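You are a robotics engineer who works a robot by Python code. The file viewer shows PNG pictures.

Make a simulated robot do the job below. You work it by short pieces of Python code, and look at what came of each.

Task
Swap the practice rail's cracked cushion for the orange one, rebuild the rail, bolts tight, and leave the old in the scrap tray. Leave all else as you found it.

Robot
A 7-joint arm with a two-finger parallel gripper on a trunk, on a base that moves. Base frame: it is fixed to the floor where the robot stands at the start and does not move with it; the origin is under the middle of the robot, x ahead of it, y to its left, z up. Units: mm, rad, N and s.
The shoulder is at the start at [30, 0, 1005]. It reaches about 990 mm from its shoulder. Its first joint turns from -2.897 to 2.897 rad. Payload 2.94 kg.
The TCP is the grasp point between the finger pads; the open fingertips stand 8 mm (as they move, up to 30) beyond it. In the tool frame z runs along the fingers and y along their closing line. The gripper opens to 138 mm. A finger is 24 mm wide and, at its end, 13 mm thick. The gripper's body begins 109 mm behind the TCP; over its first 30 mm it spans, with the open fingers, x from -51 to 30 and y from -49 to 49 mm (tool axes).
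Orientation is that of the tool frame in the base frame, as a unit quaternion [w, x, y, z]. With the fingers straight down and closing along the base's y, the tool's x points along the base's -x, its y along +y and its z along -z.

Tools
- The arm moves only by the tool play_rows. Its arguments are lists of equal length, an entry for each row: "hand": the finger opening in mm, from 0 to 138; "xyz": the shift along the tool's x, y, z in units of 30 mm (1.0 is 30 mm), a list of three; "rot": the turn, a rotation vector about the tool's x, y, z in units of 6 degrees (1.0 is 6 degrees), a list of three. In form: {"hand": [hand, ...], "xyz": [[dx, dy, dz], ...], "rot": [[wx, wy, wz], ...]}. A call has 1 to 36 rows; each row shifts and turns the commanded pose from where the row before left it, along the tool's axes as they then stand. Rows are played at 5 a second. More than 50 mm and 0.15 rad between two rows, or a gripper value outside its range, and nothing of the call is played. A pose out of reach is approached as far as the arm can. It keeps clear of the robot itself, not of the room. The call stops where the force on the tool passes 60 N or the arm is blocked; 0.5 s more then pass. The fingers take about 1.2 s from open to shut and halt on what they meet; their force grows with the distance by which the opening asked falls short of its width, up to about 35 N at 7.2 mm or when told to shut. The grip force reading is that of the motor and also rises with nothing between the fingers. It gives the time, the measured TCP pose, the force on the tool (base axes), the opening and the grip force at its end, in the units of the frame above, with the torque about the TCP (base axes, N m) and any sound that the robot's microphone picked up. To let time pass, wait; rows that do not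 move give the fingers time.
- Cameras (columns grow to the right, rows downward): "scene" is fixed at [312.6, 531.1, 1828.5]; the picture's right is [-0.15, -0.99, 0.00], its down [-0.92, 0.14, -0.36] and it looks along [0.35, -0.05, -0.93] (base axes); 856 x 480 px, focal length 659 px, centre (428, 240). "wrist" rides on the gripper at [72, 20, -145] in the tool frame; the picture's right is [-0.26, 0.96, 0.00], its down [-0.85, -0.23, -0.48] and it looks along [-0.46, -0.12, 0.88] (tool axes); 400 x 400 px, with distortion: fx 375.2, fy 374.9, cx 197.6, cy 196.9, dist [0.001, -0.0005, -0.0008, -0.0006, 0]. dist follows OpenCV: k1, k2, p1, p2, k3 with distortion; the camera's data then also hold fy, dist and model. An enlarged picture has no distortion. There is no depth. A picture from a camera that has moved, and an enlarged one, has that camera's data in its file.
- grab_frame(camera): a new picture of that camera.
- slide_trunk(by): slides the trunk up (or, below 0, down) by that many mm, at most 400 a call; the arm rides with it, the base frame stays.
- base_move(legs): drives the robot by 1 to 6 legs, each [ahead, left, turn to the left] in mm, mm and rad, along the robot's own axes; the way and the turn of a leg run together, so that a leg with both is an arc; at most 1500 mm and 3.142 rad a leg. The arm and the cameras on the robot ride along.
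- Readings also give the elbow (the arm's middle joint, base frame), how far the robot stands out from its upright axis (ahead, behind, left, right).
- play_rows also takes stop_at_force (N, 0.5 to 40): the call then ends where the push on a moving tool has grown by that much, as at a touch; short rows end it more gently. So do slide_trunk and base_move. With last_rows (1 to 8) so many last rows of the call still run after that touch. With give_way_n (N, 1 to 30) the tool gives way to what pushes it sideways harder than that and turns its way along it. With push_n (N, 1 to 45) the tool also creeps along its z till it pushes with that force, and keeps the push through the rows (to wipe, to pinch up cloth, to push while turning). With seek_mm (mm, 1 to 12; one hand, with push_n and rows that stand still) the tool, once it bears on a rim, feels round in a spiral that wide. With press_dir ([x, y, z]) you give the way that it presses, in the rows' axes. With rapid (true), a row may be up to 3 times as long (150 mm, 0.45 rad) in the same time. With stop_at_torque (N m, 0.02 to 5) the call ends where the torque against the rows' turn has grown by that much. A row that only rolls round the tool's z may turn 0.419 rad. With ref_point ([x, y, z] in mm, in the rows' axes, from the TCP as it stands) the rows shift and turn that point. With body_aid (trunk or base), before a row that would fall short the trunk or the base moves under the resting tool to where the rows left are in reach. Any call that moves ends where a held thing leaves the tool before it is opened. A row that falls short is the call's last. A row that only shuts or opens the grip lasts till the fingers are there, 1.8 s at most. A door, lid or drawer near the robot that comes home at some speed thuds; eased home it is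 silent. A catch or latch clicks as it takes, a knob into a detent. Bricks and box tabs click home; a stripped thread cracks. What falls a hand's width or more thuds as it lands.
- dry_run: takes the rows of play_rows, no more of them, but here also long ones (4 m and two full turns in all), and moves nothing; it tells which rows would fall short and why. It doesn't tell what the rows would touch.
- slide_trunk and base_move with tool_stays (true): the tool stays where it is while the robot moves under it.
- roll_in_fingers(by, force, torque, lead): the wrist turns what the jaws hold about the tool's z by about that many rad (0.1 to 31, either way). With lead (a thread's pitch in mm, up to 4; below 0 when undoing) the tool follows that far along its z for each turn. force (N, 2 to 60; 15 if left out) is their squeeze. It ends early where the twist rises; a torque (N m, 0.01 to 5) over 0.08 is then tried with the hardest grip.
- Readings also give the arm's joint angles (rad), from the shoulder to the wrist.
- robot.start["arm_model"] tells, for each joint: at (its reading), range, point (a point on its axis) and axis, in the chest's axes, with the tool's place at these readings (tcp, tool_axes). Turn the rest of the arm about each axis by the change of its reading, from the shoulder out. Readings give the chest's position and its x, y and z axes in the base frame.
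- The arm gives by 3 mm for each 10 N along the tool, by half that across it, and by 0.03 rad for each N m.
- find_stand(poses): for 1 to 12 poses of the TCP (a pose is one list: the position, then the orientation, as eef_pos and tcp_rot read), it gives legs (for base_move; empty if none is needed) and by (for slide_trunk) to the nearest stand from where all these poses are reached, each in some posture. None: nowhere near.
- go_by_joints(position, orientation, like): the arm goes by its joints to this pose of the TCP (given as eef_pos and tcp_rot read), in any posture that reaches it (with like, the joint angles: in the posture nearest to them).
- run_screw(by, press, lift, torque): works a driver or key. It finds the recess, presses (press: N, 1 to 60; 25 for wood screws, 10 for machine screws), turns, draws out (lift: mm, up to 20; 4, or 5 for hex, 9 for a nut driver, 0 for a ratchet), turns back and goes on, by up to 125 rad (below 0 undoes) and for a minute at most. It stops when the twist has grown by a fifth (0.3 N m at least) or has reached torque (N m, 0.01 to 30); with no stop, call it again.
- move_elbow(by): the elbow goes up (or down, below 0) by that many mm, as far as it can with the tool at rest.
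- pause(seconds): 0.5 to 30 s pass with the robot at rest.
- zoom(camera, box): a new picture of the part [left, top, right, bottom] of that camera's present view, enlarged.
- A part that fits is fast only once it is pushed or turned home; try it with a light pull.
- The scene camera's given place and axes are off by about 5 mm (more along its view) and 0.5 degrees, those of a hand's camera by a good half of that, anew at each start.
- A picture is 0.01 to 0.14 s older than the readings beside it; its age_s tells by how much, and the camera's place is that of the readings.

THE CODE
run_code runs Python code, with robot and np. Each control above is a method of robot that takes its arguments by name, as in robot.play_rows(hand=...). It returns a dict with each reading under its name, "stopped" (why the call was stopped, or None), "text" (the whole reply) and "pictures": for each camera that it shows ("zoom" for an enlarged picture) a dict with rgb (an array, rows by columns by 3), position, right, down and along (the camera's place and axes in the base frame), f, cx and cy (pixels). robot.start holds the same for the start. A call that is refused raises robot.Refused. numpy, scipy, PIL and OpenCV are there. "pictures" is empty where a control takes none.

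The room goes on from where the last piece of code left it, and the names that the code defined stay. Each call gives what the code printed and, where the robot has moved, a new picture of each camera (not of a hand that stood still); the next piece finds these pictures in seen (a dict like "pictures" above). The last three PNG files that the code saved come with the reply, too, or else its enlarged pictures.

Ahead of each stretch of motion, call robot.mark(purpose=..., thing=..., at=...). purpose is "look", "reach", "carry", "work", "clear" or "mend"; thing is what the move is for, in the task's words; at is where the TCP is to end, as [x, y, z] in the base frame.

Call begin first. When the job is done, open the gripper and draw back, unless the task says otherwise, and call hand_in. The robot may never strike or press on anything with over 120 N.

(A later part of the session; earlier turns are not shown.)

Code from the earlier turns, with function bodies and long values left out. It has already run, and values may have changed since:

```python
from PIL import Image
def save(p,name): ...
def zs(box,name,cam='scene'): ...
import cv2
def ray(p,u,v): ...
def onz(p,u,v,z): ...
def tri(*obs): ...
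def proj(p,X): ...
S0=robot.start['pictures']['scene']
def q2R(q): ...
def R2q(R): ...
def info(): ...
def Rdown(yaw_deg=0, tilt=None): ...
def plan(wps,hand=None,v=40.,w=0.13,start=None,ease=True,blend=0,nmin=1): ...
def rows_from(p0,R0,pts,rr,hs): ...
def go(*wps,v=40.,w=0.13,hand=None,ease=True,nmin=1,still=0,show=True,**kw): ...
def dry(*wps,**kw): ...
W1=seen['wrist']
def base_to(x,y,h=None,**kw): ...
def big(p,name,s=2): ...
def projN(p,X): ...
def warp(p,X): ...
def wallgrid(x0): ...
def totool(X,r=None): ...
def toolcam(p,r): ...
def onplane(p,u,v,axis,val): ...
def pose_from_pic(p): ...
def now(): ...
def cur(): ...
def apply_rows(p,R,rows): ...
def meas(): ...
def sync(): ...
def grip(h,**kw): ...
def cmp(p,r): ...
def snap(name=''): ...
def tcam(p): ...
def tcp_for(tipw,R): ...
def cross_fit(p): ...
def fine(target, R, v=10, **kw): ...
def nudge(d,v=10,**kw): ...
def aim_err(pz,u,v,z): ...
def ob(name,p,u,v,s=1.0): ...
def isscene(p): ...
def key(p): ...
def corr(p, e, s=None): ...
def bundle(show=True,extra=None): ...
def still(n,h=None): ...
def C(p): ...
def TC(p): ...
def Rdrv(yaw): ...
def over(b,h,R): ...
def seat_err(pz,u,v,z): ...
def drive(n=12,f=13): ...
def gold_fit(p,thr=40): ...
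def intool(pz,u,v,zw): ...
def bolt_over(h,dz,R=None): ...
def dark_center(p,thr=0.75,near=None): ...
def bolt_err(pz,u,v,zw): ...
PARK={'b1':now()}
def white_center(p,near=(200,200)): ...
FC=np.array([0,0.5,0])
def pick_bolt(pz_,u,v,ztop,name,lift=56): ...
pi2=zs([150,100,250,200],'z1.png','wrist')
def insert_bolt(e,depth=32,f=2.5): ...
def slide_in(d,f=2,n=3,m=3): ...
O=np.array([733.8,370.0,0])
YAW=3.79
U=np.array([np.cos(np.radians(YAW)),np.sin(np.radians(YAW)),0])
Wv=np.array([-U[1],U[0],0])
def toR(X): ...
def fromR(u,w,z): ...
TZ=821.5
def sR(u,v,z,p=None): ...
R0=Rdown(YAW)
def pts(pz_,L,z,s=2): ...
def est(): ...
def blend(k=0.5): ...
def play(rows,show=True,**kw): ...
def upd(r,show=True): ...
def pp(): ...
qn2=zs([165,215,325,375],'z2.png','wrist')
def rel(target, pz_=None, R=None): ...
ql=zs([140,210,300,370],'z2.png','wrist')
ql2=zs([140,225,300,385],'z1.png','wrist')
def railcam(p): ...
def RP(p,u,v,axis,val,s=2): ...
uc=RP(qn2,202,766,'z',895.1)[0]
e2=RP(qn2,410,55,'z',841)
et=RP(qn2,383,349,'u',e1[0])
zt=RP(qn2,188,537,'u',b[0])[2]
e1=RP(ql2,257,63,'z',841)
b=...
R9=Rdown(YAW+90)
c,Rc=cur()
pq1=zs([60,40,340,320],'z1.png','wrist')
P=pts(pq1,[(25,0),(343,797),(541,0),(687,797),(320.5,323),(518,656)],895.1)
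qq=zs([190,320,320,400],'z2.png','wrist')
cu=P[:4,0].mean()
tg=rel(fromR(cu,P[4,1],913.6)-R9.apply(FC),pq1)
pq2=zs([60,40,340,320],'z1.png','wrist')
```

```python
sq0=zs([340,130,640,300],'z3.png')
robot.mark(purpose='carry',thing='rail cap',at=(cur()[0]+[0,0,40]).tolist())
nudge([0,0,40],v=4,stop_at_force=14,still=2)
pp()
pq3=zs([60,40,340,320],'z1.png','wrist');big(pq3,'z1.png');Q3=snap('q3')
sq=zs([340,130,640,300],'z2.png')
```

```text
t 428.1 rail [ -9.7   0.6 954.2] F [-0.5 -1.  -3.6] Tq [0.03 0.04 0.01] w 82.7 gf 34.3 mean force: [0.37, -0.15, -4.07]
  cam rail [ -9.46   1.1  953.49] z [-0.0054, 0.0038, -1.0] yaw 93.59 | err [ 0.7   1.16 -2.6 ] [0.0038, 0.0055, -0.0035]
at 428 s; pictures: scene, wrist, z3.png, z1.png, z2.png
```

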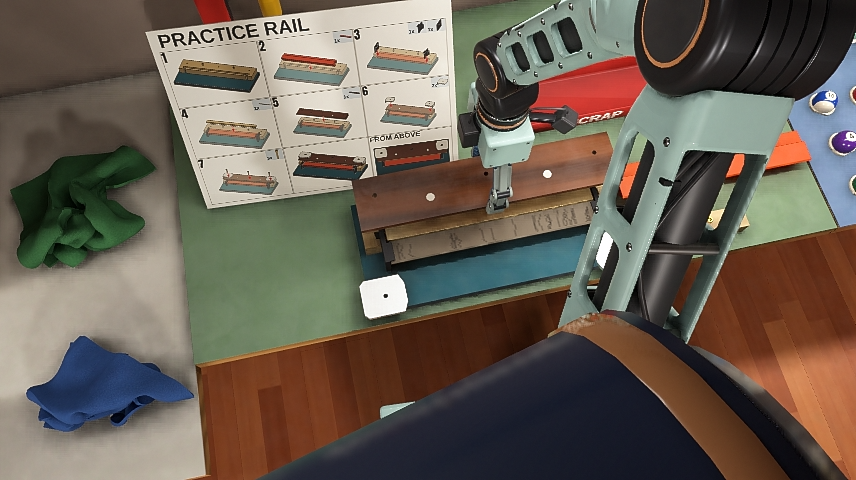

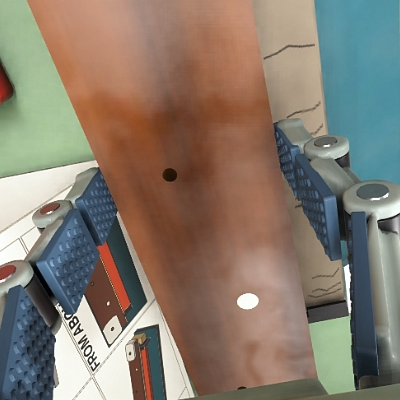

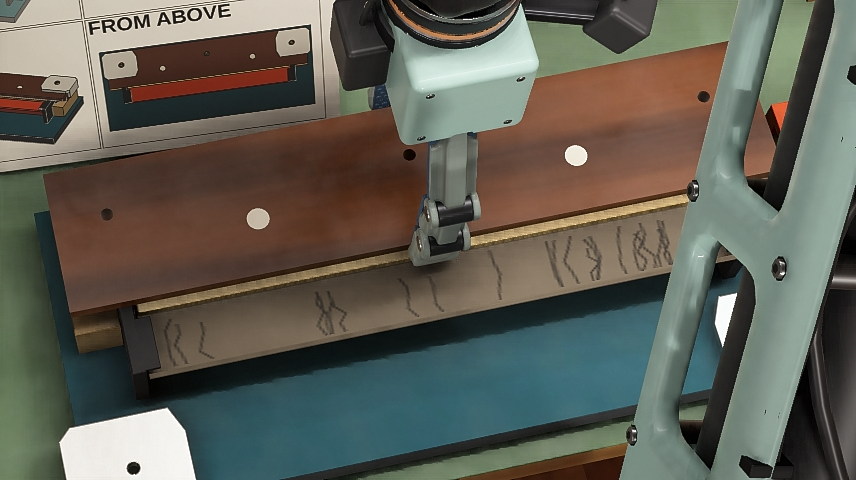

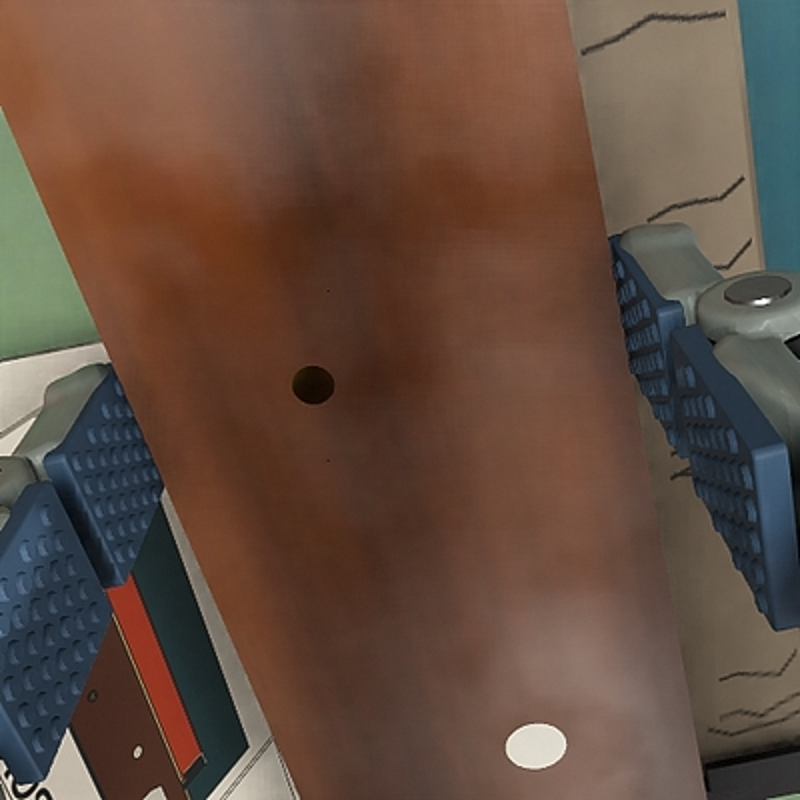

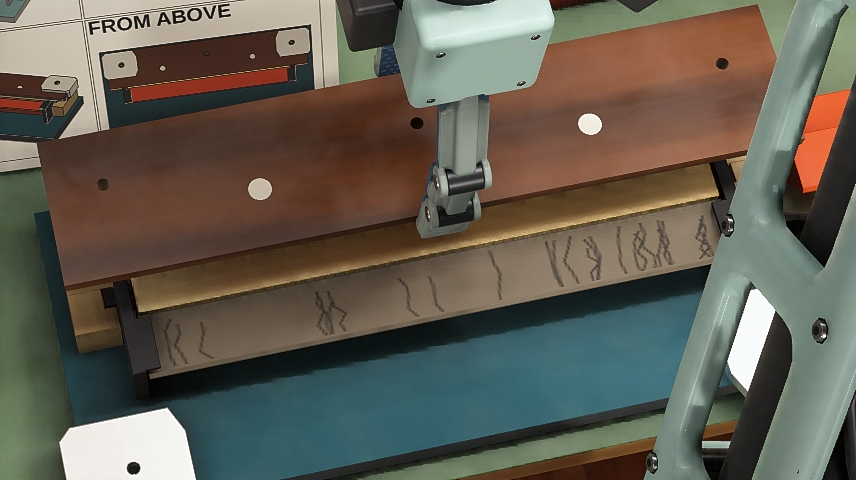

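```python
def draw(p,polys,name,s=1):
    im=cv2.resize(p['rgb'],None,fx=s,fy=s,interpolation=cv2.INTER_CUBIC).copy(); q=C(p)
    for P in polys:
        uv=np.array([projN(q,np.array(x,float)) for x in P])*s+(s-1)/2
        cv2.polylines(im,[np.round(uv*16).astype(np.int32)],len(P)>2,(255,0,255),1,cv2.LINE_AA,4)
    Image.fromarray(im).save(name)
def rect(u0,u1,w0,w1,z): return [fromR(u0,w0,z),fromR(u0,w1,z),fromR(u1,w1,z),fromR(u1,w0,z)]
draw(S0,[rect(-86,-3,222,622,TZ),rect(-86,-3,222,622,TZ+24)],'z1.png',2)
draw(W1,[rect(-86,-3,222,622,TZ),rect(-86,-3,222,622,TZ+24)],'z2.png',2)
c,Rc=cur()
dry((fromR(-40,380,955),R9),(fromR(-44,422,940),R9),(fromR(-44,422,862),R9))
```

```text
15 every row is in reach
at 428 s; pictures: scene, wrist, z1.png, z2.png
```

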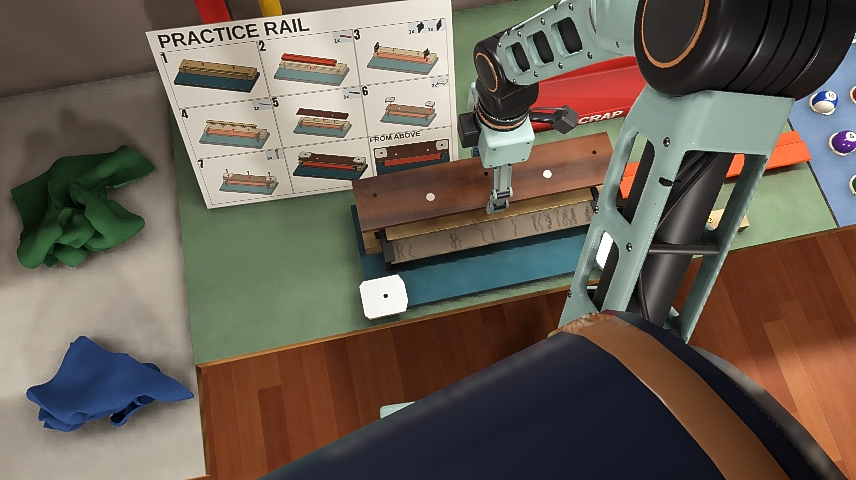

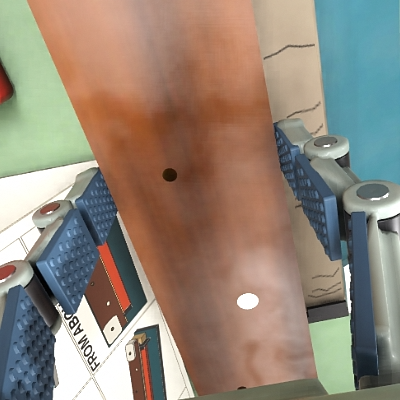

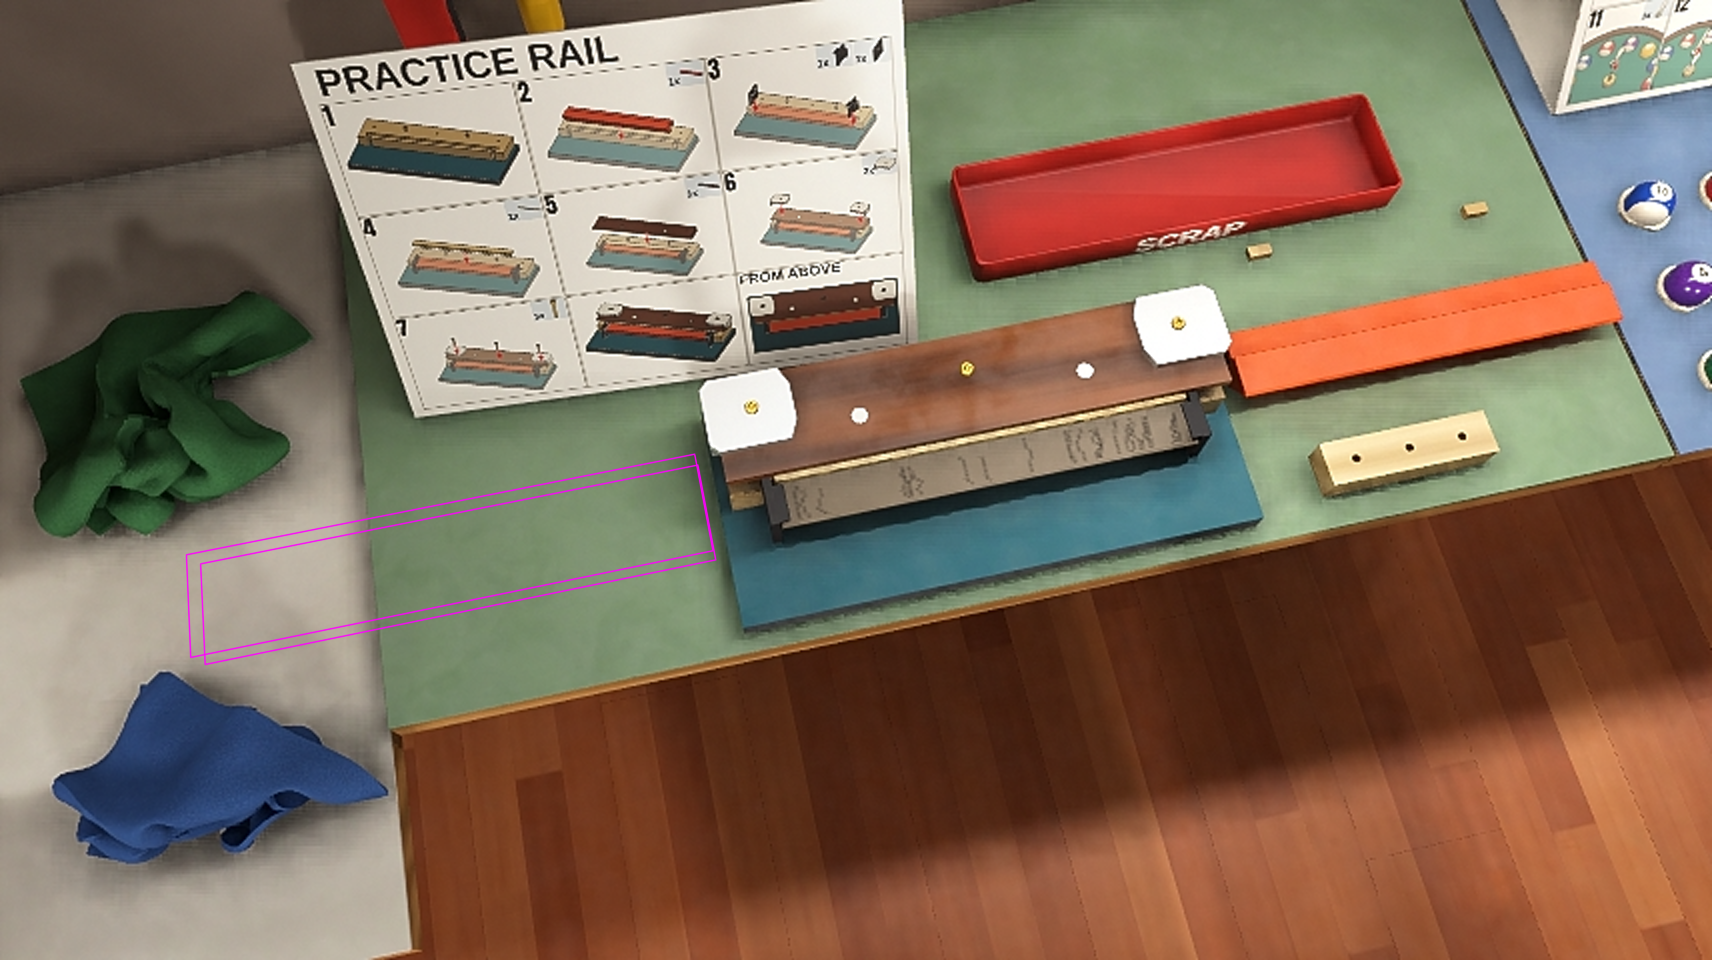

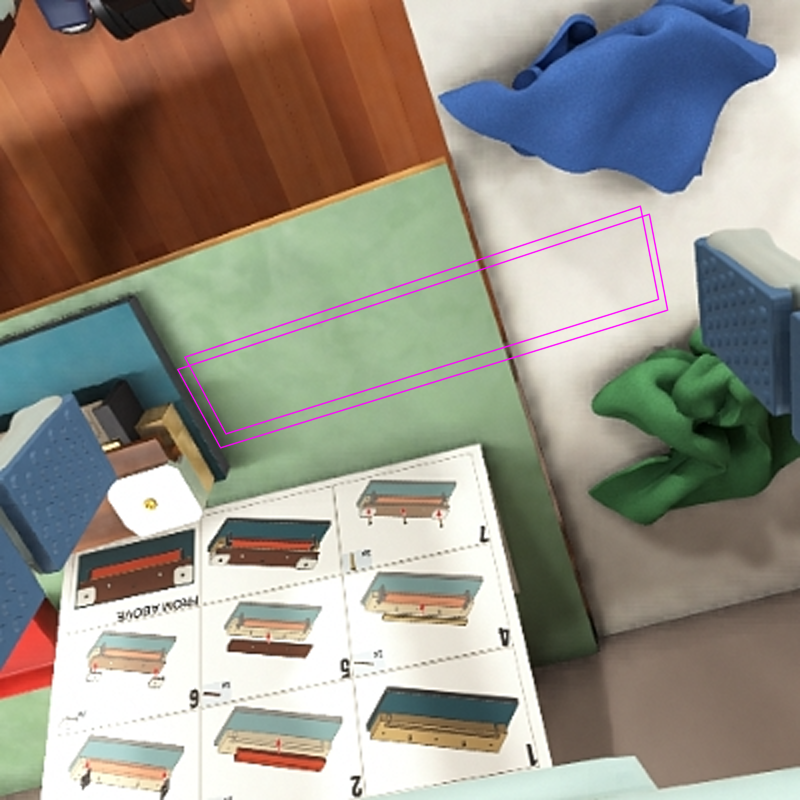

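```python
robot.mark(purpose='carry',thing='rail cap',at=fromR(-42,422,865).tolist())
blend(0.7)
go((fromR(-38,385,953),R9),(fromR(-42,423,935),R9),(fromR(-42,423,878),R9),v=30)
go((fromR(-42,423,856),R9),v=2.5,stop_at_force=5,still=0)
PARK['cap']=pp()
zs([60,190,400,380],'z1.png');
```

```text
t 432.2 rail [-44.8 425.2 875.8] F [ 0.5 -0.3 -4.5] Tq [ 0.    0.06 -0.01] w 82.7 gf 34.3 
t 434.4 rail [-42.  421.8 864.7] F [-0.2 -0.6 -1.1] Tq [ 0.17  0.11 -0.01] w 82.7 gf 34.9 stopped in row 8: the force on the tool changed by as much as was asked
  cam rail [-42.08 422.65 864.91] z [-0.003, -0.0033, -1.0] yaw 93.95 | err [-0.05 -0.36  0.11] [-0.0033, 0.003, 0.0028]
at 434 s; pictures: scene, wrist, z1.png
```

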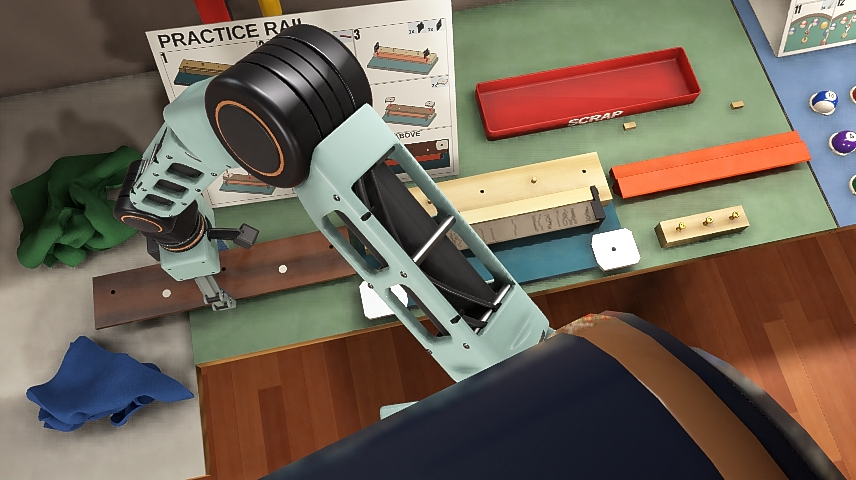

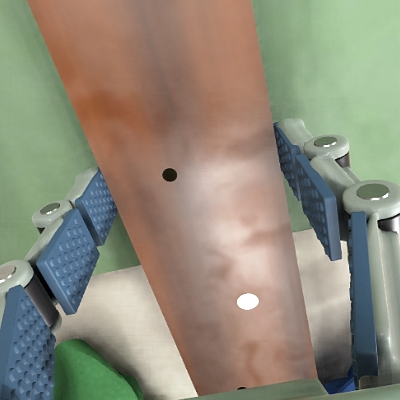

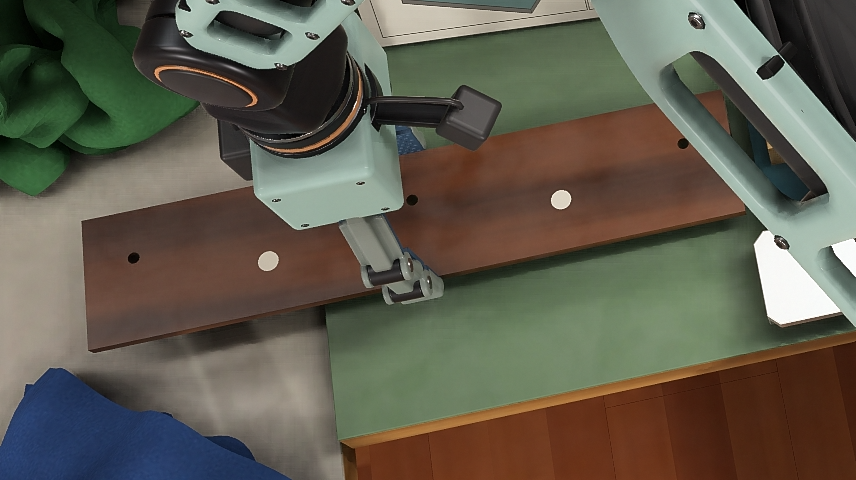

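```python
nudge([0,0,-0.8],v=2)
PARK['cap']=est(); PARK['capcmd']=cur()
robot.mark(purpose='clear',thing='rail cap',at=(cur()[0]+[0,0,40]).tolist())
grip(96)
CAP1=snap('cap1')
s1=zs([480,140,630,235],'z1.png')
```

```text
t 434.6 rail [-42.  421.7 864.6] F [-0.4  0.7 -0.6] Tq [ 0.3   0.14 -0.01] w 82.7 gf 34.2 
t 435.6 rail [-42.7 422.5 864.7] F [-0.7 -0.3  0.5] Tq [-0.02  0.   -0.01] w 96.1 gf 0.0 mean force: [-0.25, -0.21, 0.49]
at 436 s; pictures: scene, wrist, z1.png
```

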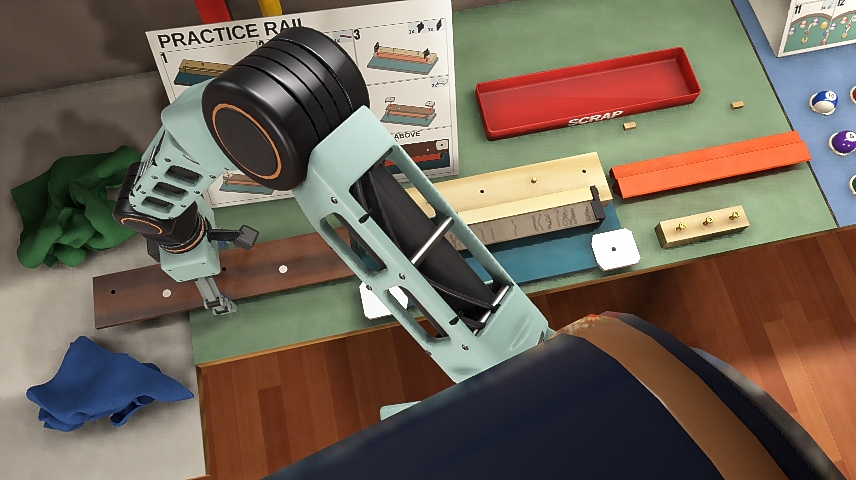

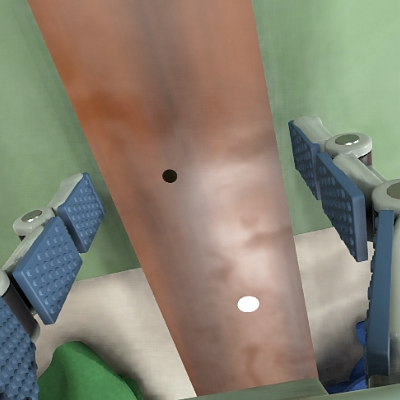

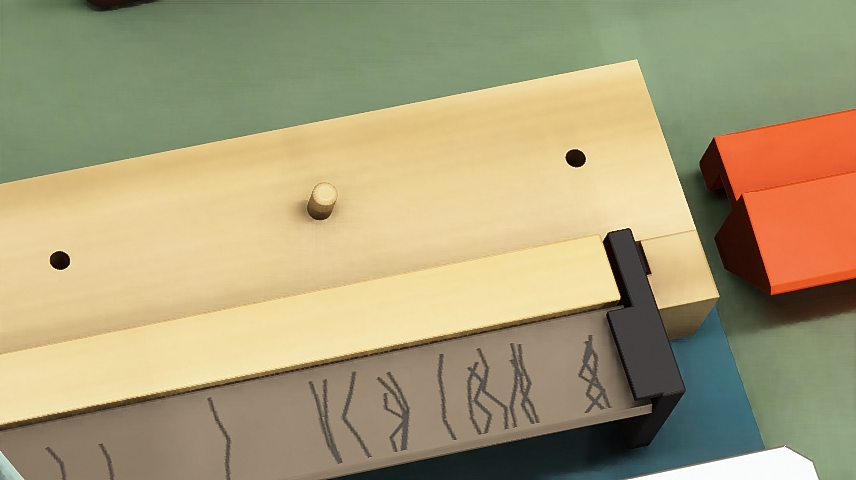

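```python
for n,(u,v,z) in dict(stripBR=(600,236,886.5),stripFR=(619,300,886.5),dowel=(324,194,883),dowelb=(320,208,871),holeM=(60,260,871),holeR=(575,158,871),bodyBR=(637,60,871),bodyFR=(718,296,871)).items(): print(n,RP(s1,u,v,'z',z,1))
tg=fromR(-45,0,945)-R9.apply(FC)
robot.mark(purpose='reach',thing='wooden strip',at=tg.tolist())
c,Rc=cur()
go((c+[0,0,35],R9,96),(fromR(-43,330,950),R9,70),(tg+[0,0,18]+Wv*25,R9,36),(tg,R9,34),still=1)
pp()
T1=snap('t1')
pt1=zs([60,40,340,320],'z1.png','wrist');big(pt1,'z1.png')
pt1b=zs([120,260,300,400],'z2.png','wrist');big(pt1b,'z2.png')
zs([340,150,500,300],'z3.png');
```

```text
stripBR [ -33.69 -164.09  886.5 ]
stripFR [ -55.88 -163.35  886.5 ]
dowel [ -0.05 -84.66 883.  ]
dowelb [  0.69 -85.51 871.  ]
holeM [  0.43  -0.21 871.  ]
holeR [   0.62 -170.19  871.  ]
bodyBR [  30.27 -200.28  871.  ]
bodyFR [ -55.25 -200.07  871.  ]
t 439.0 rail [-44.9  -0.2 944.3] F [-0.7  0.3  0.4] Tq [0.   0.03 0.04] w 33.7 gf 0.1 
  cam rail [-44.68  -0.73 943.44] z [0.0009, -0.001, -1.0] yaw 94.09 | err [-0.13 -0.74 -1.56] [-0.001, -0.0009, 0.0053]
at 439 s; pictures: scene, wrist, z1.png, z2.png, z3.png
```

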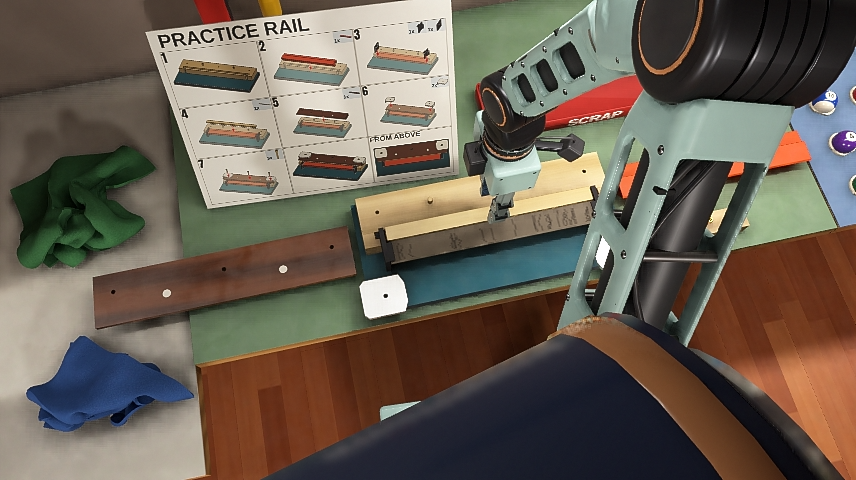

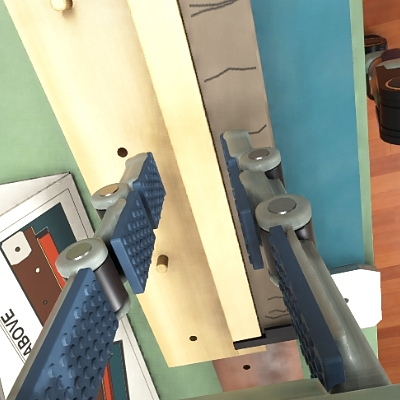

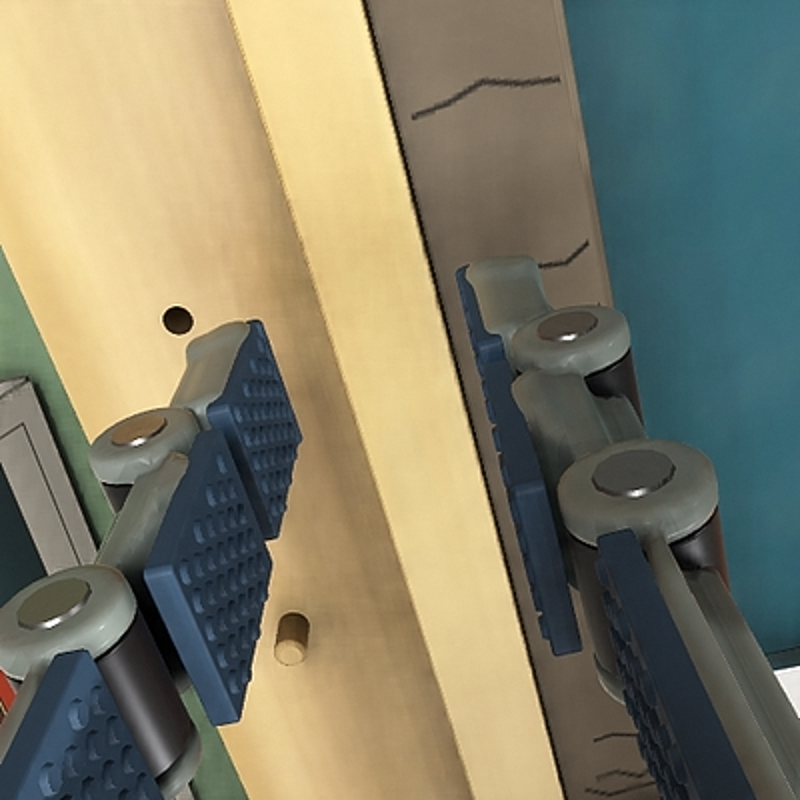

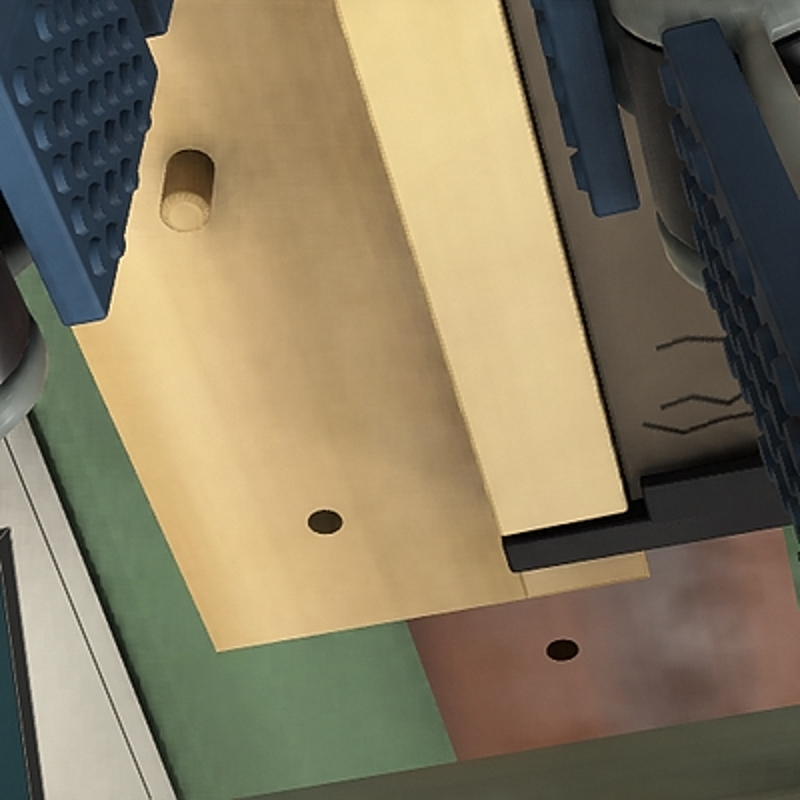

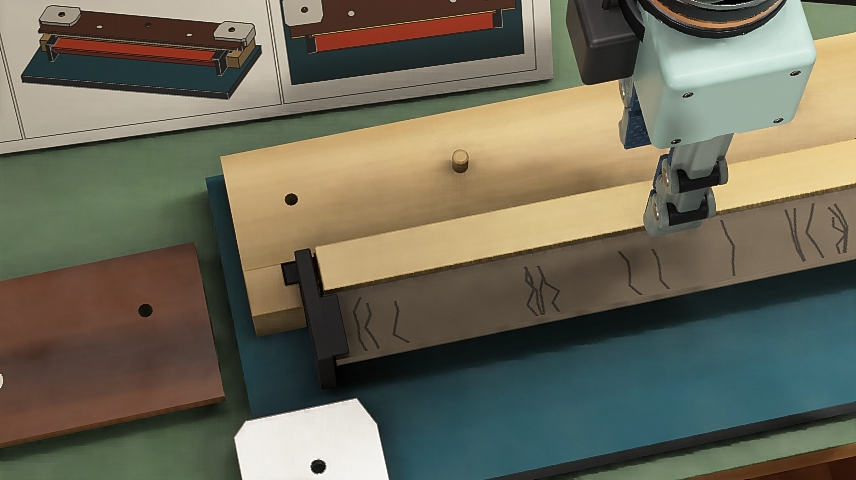

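```python
P=pts(pt1,[(228,0),(473,797),(362,0),(561,797)],886.5); print(P)
print('end',pts(pt1b,[(503,535),(627,511)],886.5),'holes',pts(pt1,[(177,320)],871),pts(pt1b,[(325,521),(218,651),(649,577)],871))
print('dowel',pts(pt1b,[(184,212)],883),pts(pt1b,[(189,173)],871))
print('ec',pts(pt1b,[(503,547),(511,573),(644,484),(651,518)],885.8))
ob('tM',pt1,88.5,160);ob('tL',pt1b,162.5,260.5);ob('tM',s1,60,260);ob('tR',s1,575,158)
cu=P[:,0].mean()
tg=rel(fromR(cu,0,911)-R9.apply(FC),pt1)
go((tg+[0,0,9],R9,32),v=12)
go((tg+[0,0,-6],R9,31),v=2,stop_at_force=2)
pp()
pt2_=zs([100,80,300,280],'z1.png','wrist');big(pt2_,'z1.png')
```

```text
[[-33.91 -59.6  886.5 ]
 [-34.01 138.47 886.5 ]
 [-56.56 -53.77 886.5 ]
 [-56.13 144.09 886.5 ]]
end [[-34.58 163.2  886.5 ]
 [-56.46 162.64 886.5 ]] holes [[ -0.02  -0.39 871.  ]] [[ -0.73 169.48 871.  ]
 [ 28.98 199.59 871.  ]
 [-56.6  199.34 871.  ]]
dowel [[ -0.66  84.08 883.  ]] [[  0.09  85.69 871.  ]]
ec [[-33.84 166.98 885.8 ]
 [-33.85 173.83 885.8 ]
 [-60.35 157.69 885.8 ]
 [-60.14 166.17 885.8 ]]
t 440.3 rail [-44.4  -0.9 921.1] F [ 0.7  0.4 -0.3] Tq [-0.02  0.01  0.  ] w 31.4 gf 0.0 
t 442.5 rail [-45.1   0.1 910.8] F [-0.3 -1.1  0.2] Tq [-0.03 -0.02  0.01] w 31.4 gf 0.1 stopped in row 8: the force on the tool changed by as much as was asked
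  cam rail [-43.03  -0.95 909.85] z [-0.0016, -0.0017, -1.0] yaw 94.08 | err [ 1.54 -1.58 -0.47] [-0.0017, 0.0016, 0.005]
at 442 s; pictures: scene, wrist, z1.png
```

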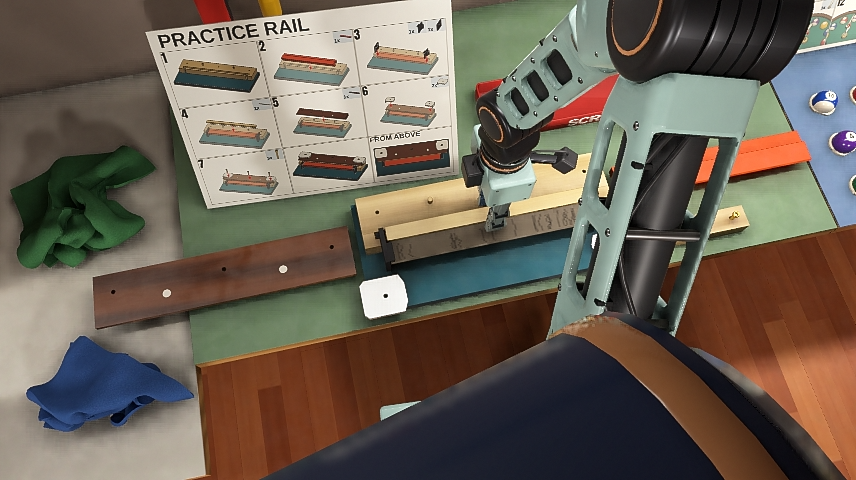

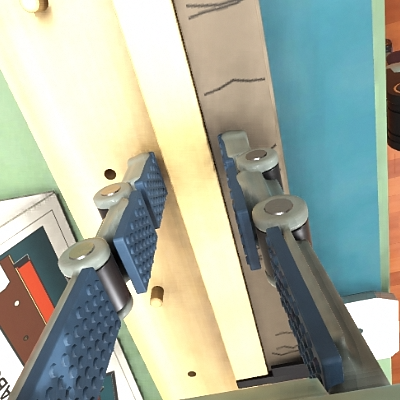

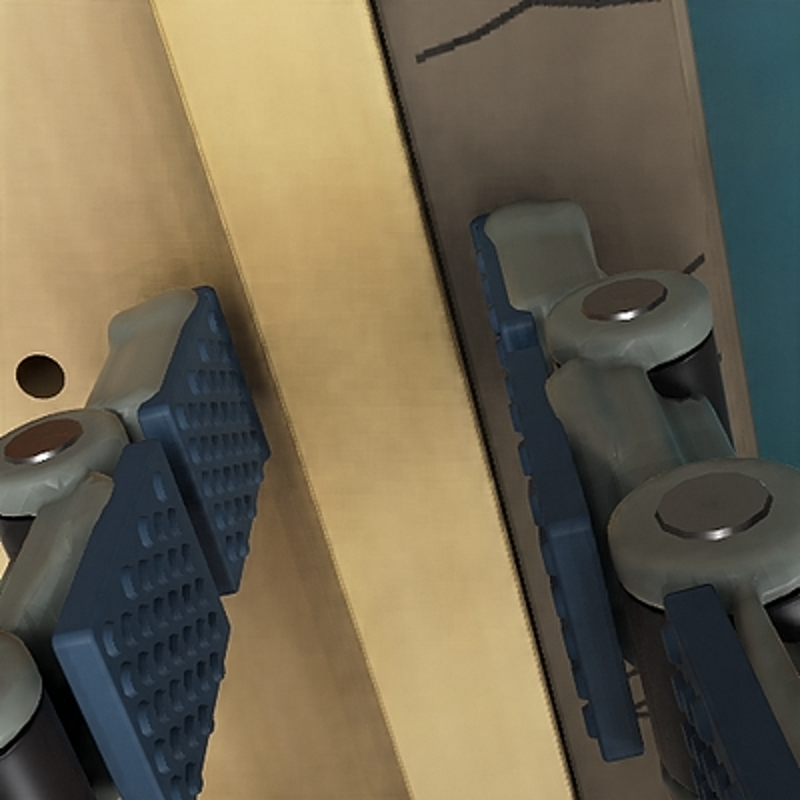

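```python
t=TC(pt2_); print([onz(t,u/2,v/2,23.8) for u,v in ((152,0),(414,797),(367,0),(573,797))])
nudge([0,0,0.7],v=2)
grip(16)
STRG=est(); STRCMD=cur(); pp()
pt3=zs([100,80,300,280],'z1.png','wrist')
robot.mark(purpose='carry',thing='wooden strip',at=(cur()[0]+[0,0,30]).tolist())
nudge([0,0,30],v=4,stop_at_force=8,still=2)
pp()
pt4=zs([100,80,300,280],'z1.png','wrist');big(pt4,'z1.png');T4=snap('t4')
zs([360,150,640,300],'z2.png');
```

```text
[array([ 45.74, -10.93,  23.8 ]), array([-70.42, -11.07,  23.8 ]), array([39.76, 11.79, 23.8 ]), array([-76.25,  11.21,  23.8 ])]
t 442.9 rail [-44.4   0.8 910.5] F [-0.4  0.4  0.5] Tq [0.02 0.01 0.03] w 31.4 gf 0.0 
t 443.7 rail [-44.5   0.8 910.5] F [ 0.7 -0.1 -0.4] Tq [-0.03  0.03  0.  ] w 23.2 gf 30.4 mean force: [0.02, 0.06, 0.28]
  cam rail [-43.28  -0.07 912.34] z [-0.0007, -0.0006, -1.0] yaw 94.10 | err [ 1.24 -0.72  1.32] [-0.0006, 0.0007, 0.0055]
t 446.1 rail [-45.4   0.8 942.2] F [ 0.8 -0.5 -0.9] Tq [ 0.02 -0.02  0.  ] w 23.2 gf 30.4 mean force: [-0.25, -0.38, -0.51]
  cam rail [-44.93   1.   941.31] z [-0.0015, 0.0004, -1.0] yaw 94.10 | err [-0.47  0.23  0.28] [0.0004, 0.0015, 0.0054]
at 446 s; pictures: scene, wrist, z1.png, z2.png
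```

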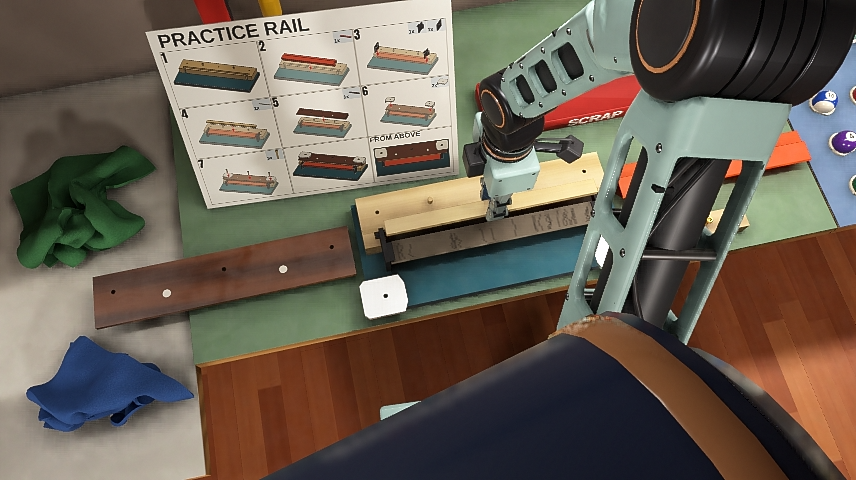

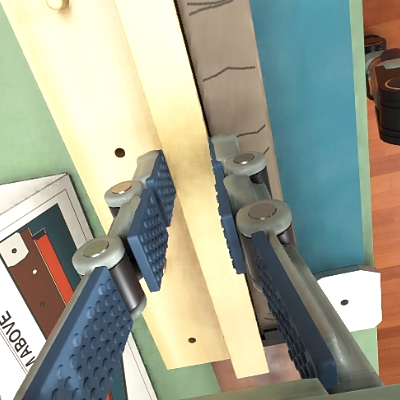

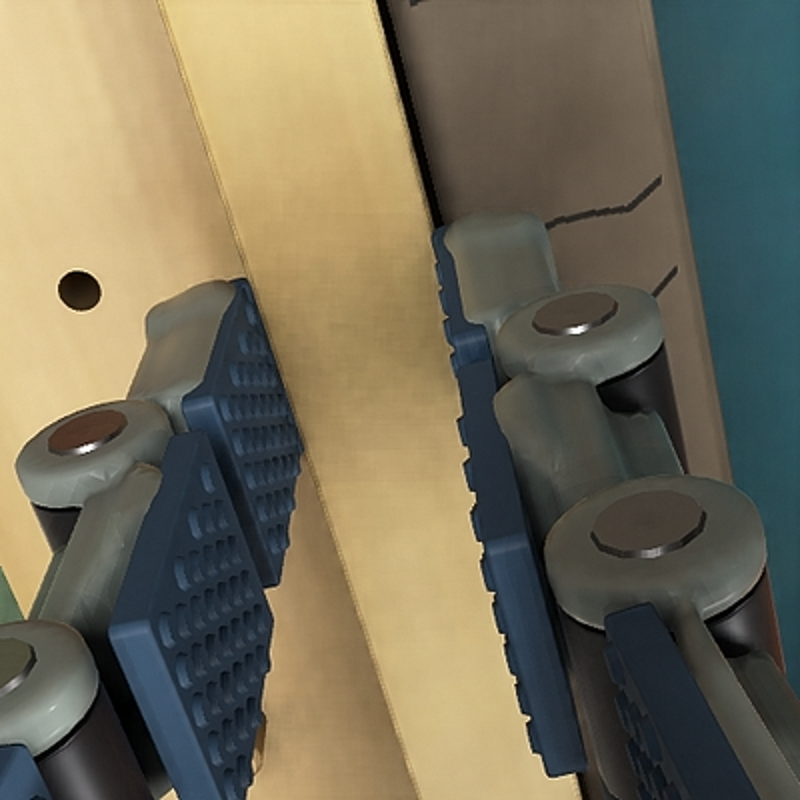

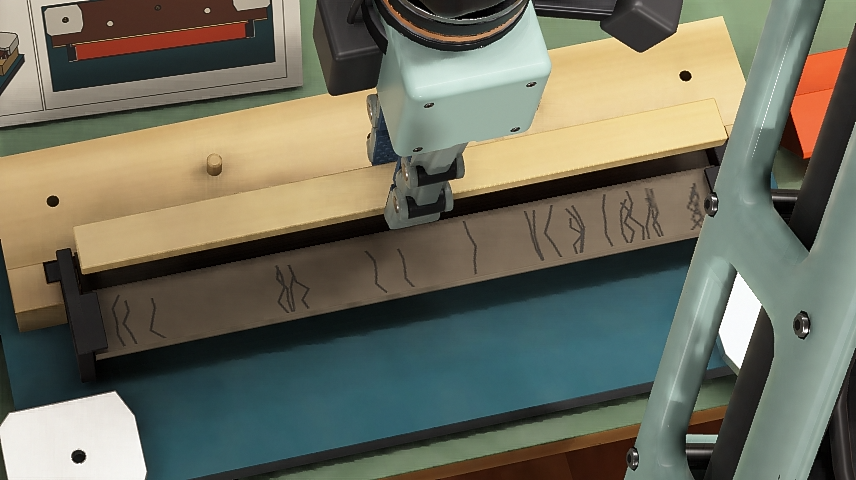

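```python
robot.mark(purpose='carry',thing='wooden strip',at=fromR(-36,415,882).tolist())
go((fromR(-38,370,940),R9),(fromR(-36,415,925),R9),(fromR(-36,415,894),R9),v=35)
go((fromR(-36,415,872),R9),v=2.5,stop_at_force=2.5)
PARK['strip']=est(); pp()
pt5=zs([100,80,300,280],'z1.png','wrist');big(pt5,'z1.png')
zs([60,190,400,380],'z2.png');
s2=zs([480,140,630,235],'z3.png')
```

```text
t 449.4 rail [-40.8 403.  924.5] F [-0.9 -0.4 -0.2] Tq [-0.03 -0.03 -0.01] w 15.6 gf 0.2 stopped in row 15: the held thing left the tool
t 454.2 rail [-35.1 413.9 881.1] F [ 0.3 -0.5 -0.2] Tq [ 0.    0.01 -0.02] w 15.6 gf 0.1 stopped in row 21: the force on the tool changed by as much as was asked
  cam rail [-34.56 413.92 880.33] z [-0.0076, -0.0008, -1.0] yaw 94.08 | err [ 2.07  1.03 -0.02] [-0.0006, 0.008, 0.0045]
at 454 s; pictures: scene, wrist, z1.png, z2.png, z3.png
```

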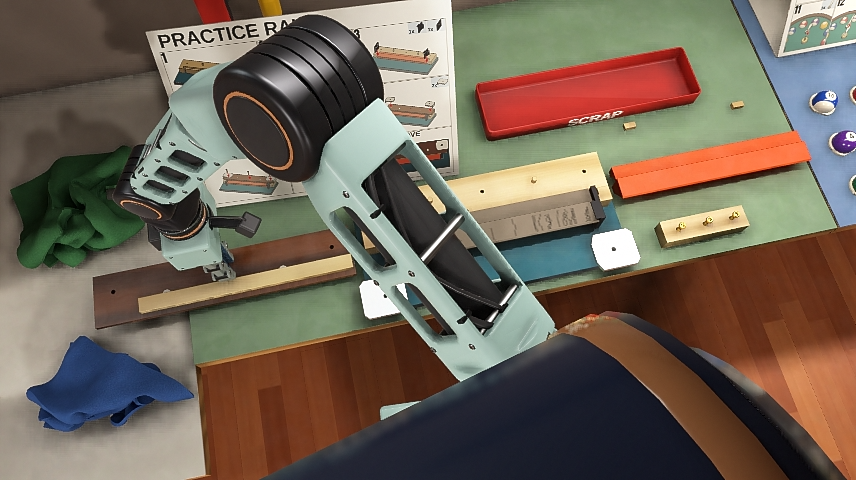

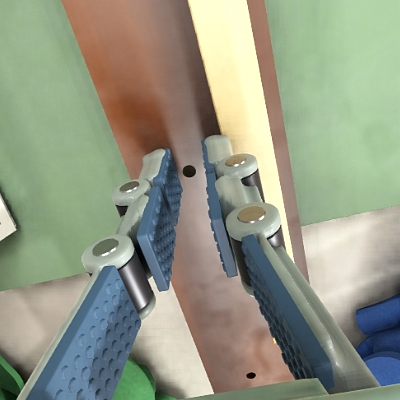

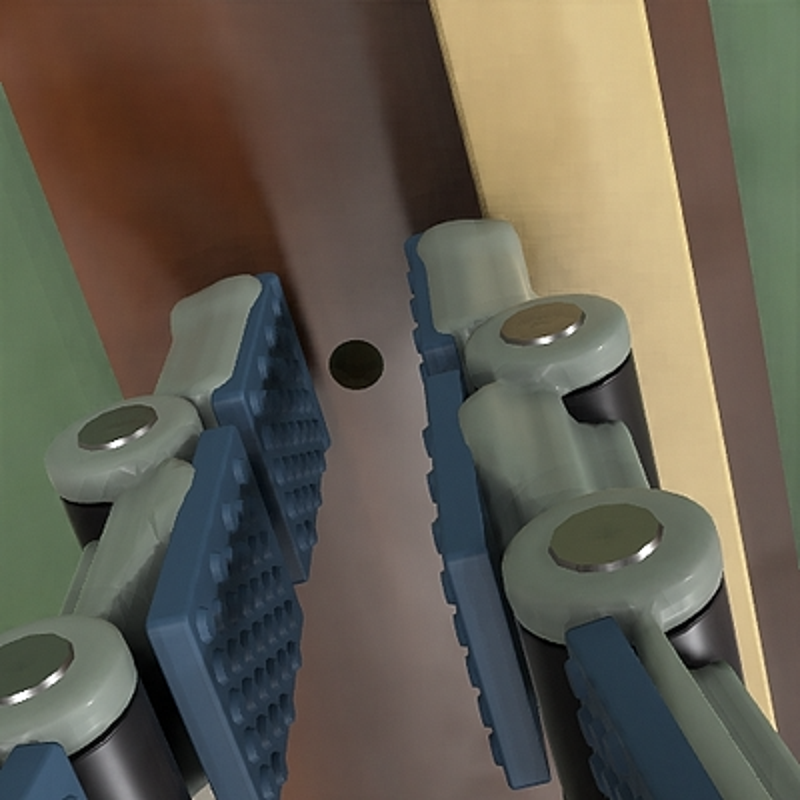

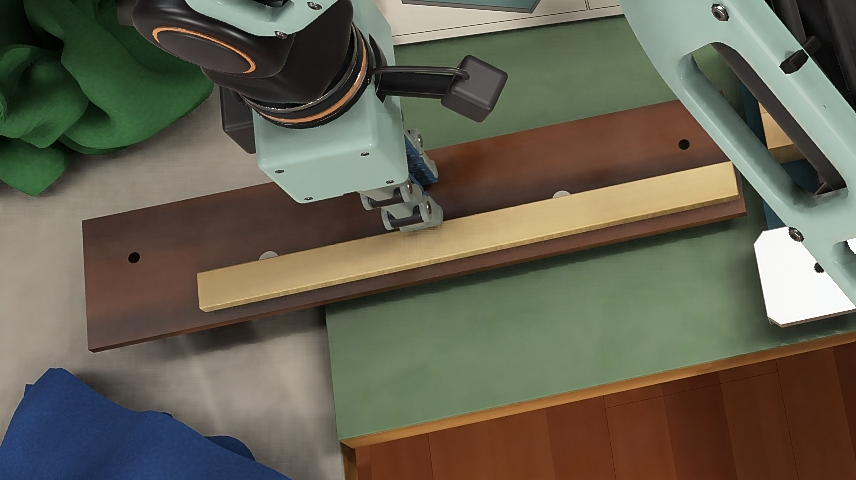

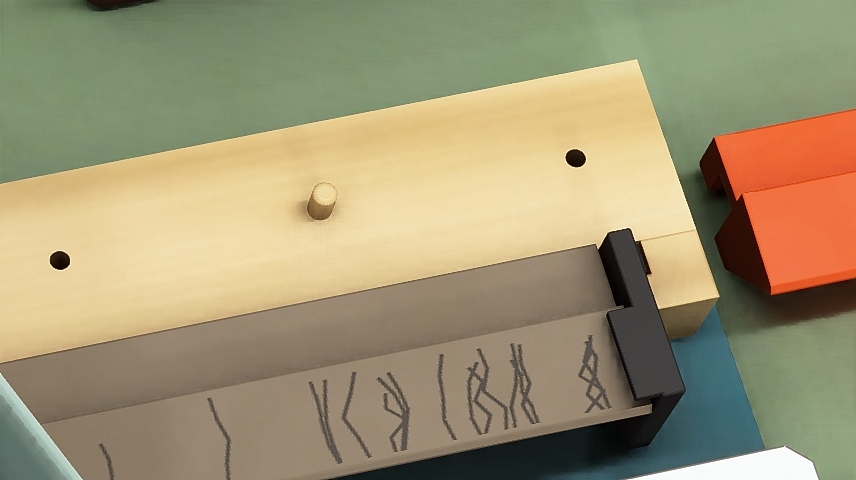

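```python
sfall=zs([120,240,370,330],'z2.png')
def rectify(p,u0,u1,w0,w1,z,res=0.25):
    ws=np.arange(w1,w0,-res);us=np.arange(u1,u0,-res); Wg,Ug=np.meshgrid(ws,us)
    X=O+Ug[...,None]*U+Wg[...,None]*Wv+np.array([0,0,z]); return warp(C(p),X)
print(pts(sfall,[(0,0)],857,1))
print('strip corners',[RP(sfall,*proj(sfall,onz(S0,u,v,856)),'z',856,1) for u,v in ((138.6,298.2),(350.8,254.5),(353,268),(140,311.5))])
def enh(im):
    g=im.astype(np.float32).mean(2); g=g/cv2.GaussianBlur(g,(0,0),14); return np.clip(128+(cv2.GaussianBlur(g,(0,0),1.2)-1)*2500,0,255).astype(np.uint8)
A=[rectify(s1,-58,-32,-170,170,886.5),rectify(pt1,-58,-32,-170,170,886.5),rectify(T1,-58,-32,-170,170,886.5),rectify(sfall,-82,-48,222,562,856)]
Image.fromarray(np.vstack(A+[np.repeat(enh(a)[...,None],3,2) for a in A])).save('z1.png')
```

```text
[[ 87.73 570.69 857.  ]]
strip corners [array([-56.52, 550.87, 856.  ]), array([-55.08, 223.69, 856.  ]), array([-77.64, 224.2 , 856.  ]), array([-77.91, 550.11, 856.  ])]
code108:9: RuntimeWarning: invalid value encountered in divide
  g=im.astype(np.float32).mean(2); g=g/cv2.GaussianBlur(g,(0,0),14); return np.clip(128+(cv2.GaussianBlur(g,(0,0),1.2)-1)*2500,0,255).astype(np.uint8)
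code108:9: RuntimeWarning: invalid value encountered in cast
  g=im.astype(np.float32).mean(2); g=g/cv2.GaussianBlur(g,(0,0),14); return np.clip(128+(cv2.GaussianBlur(g,(0,0),1.2)-1)*2500,0,255).astype(np.uint8)
at 454 s; pictures: z2.png, z1.png
```

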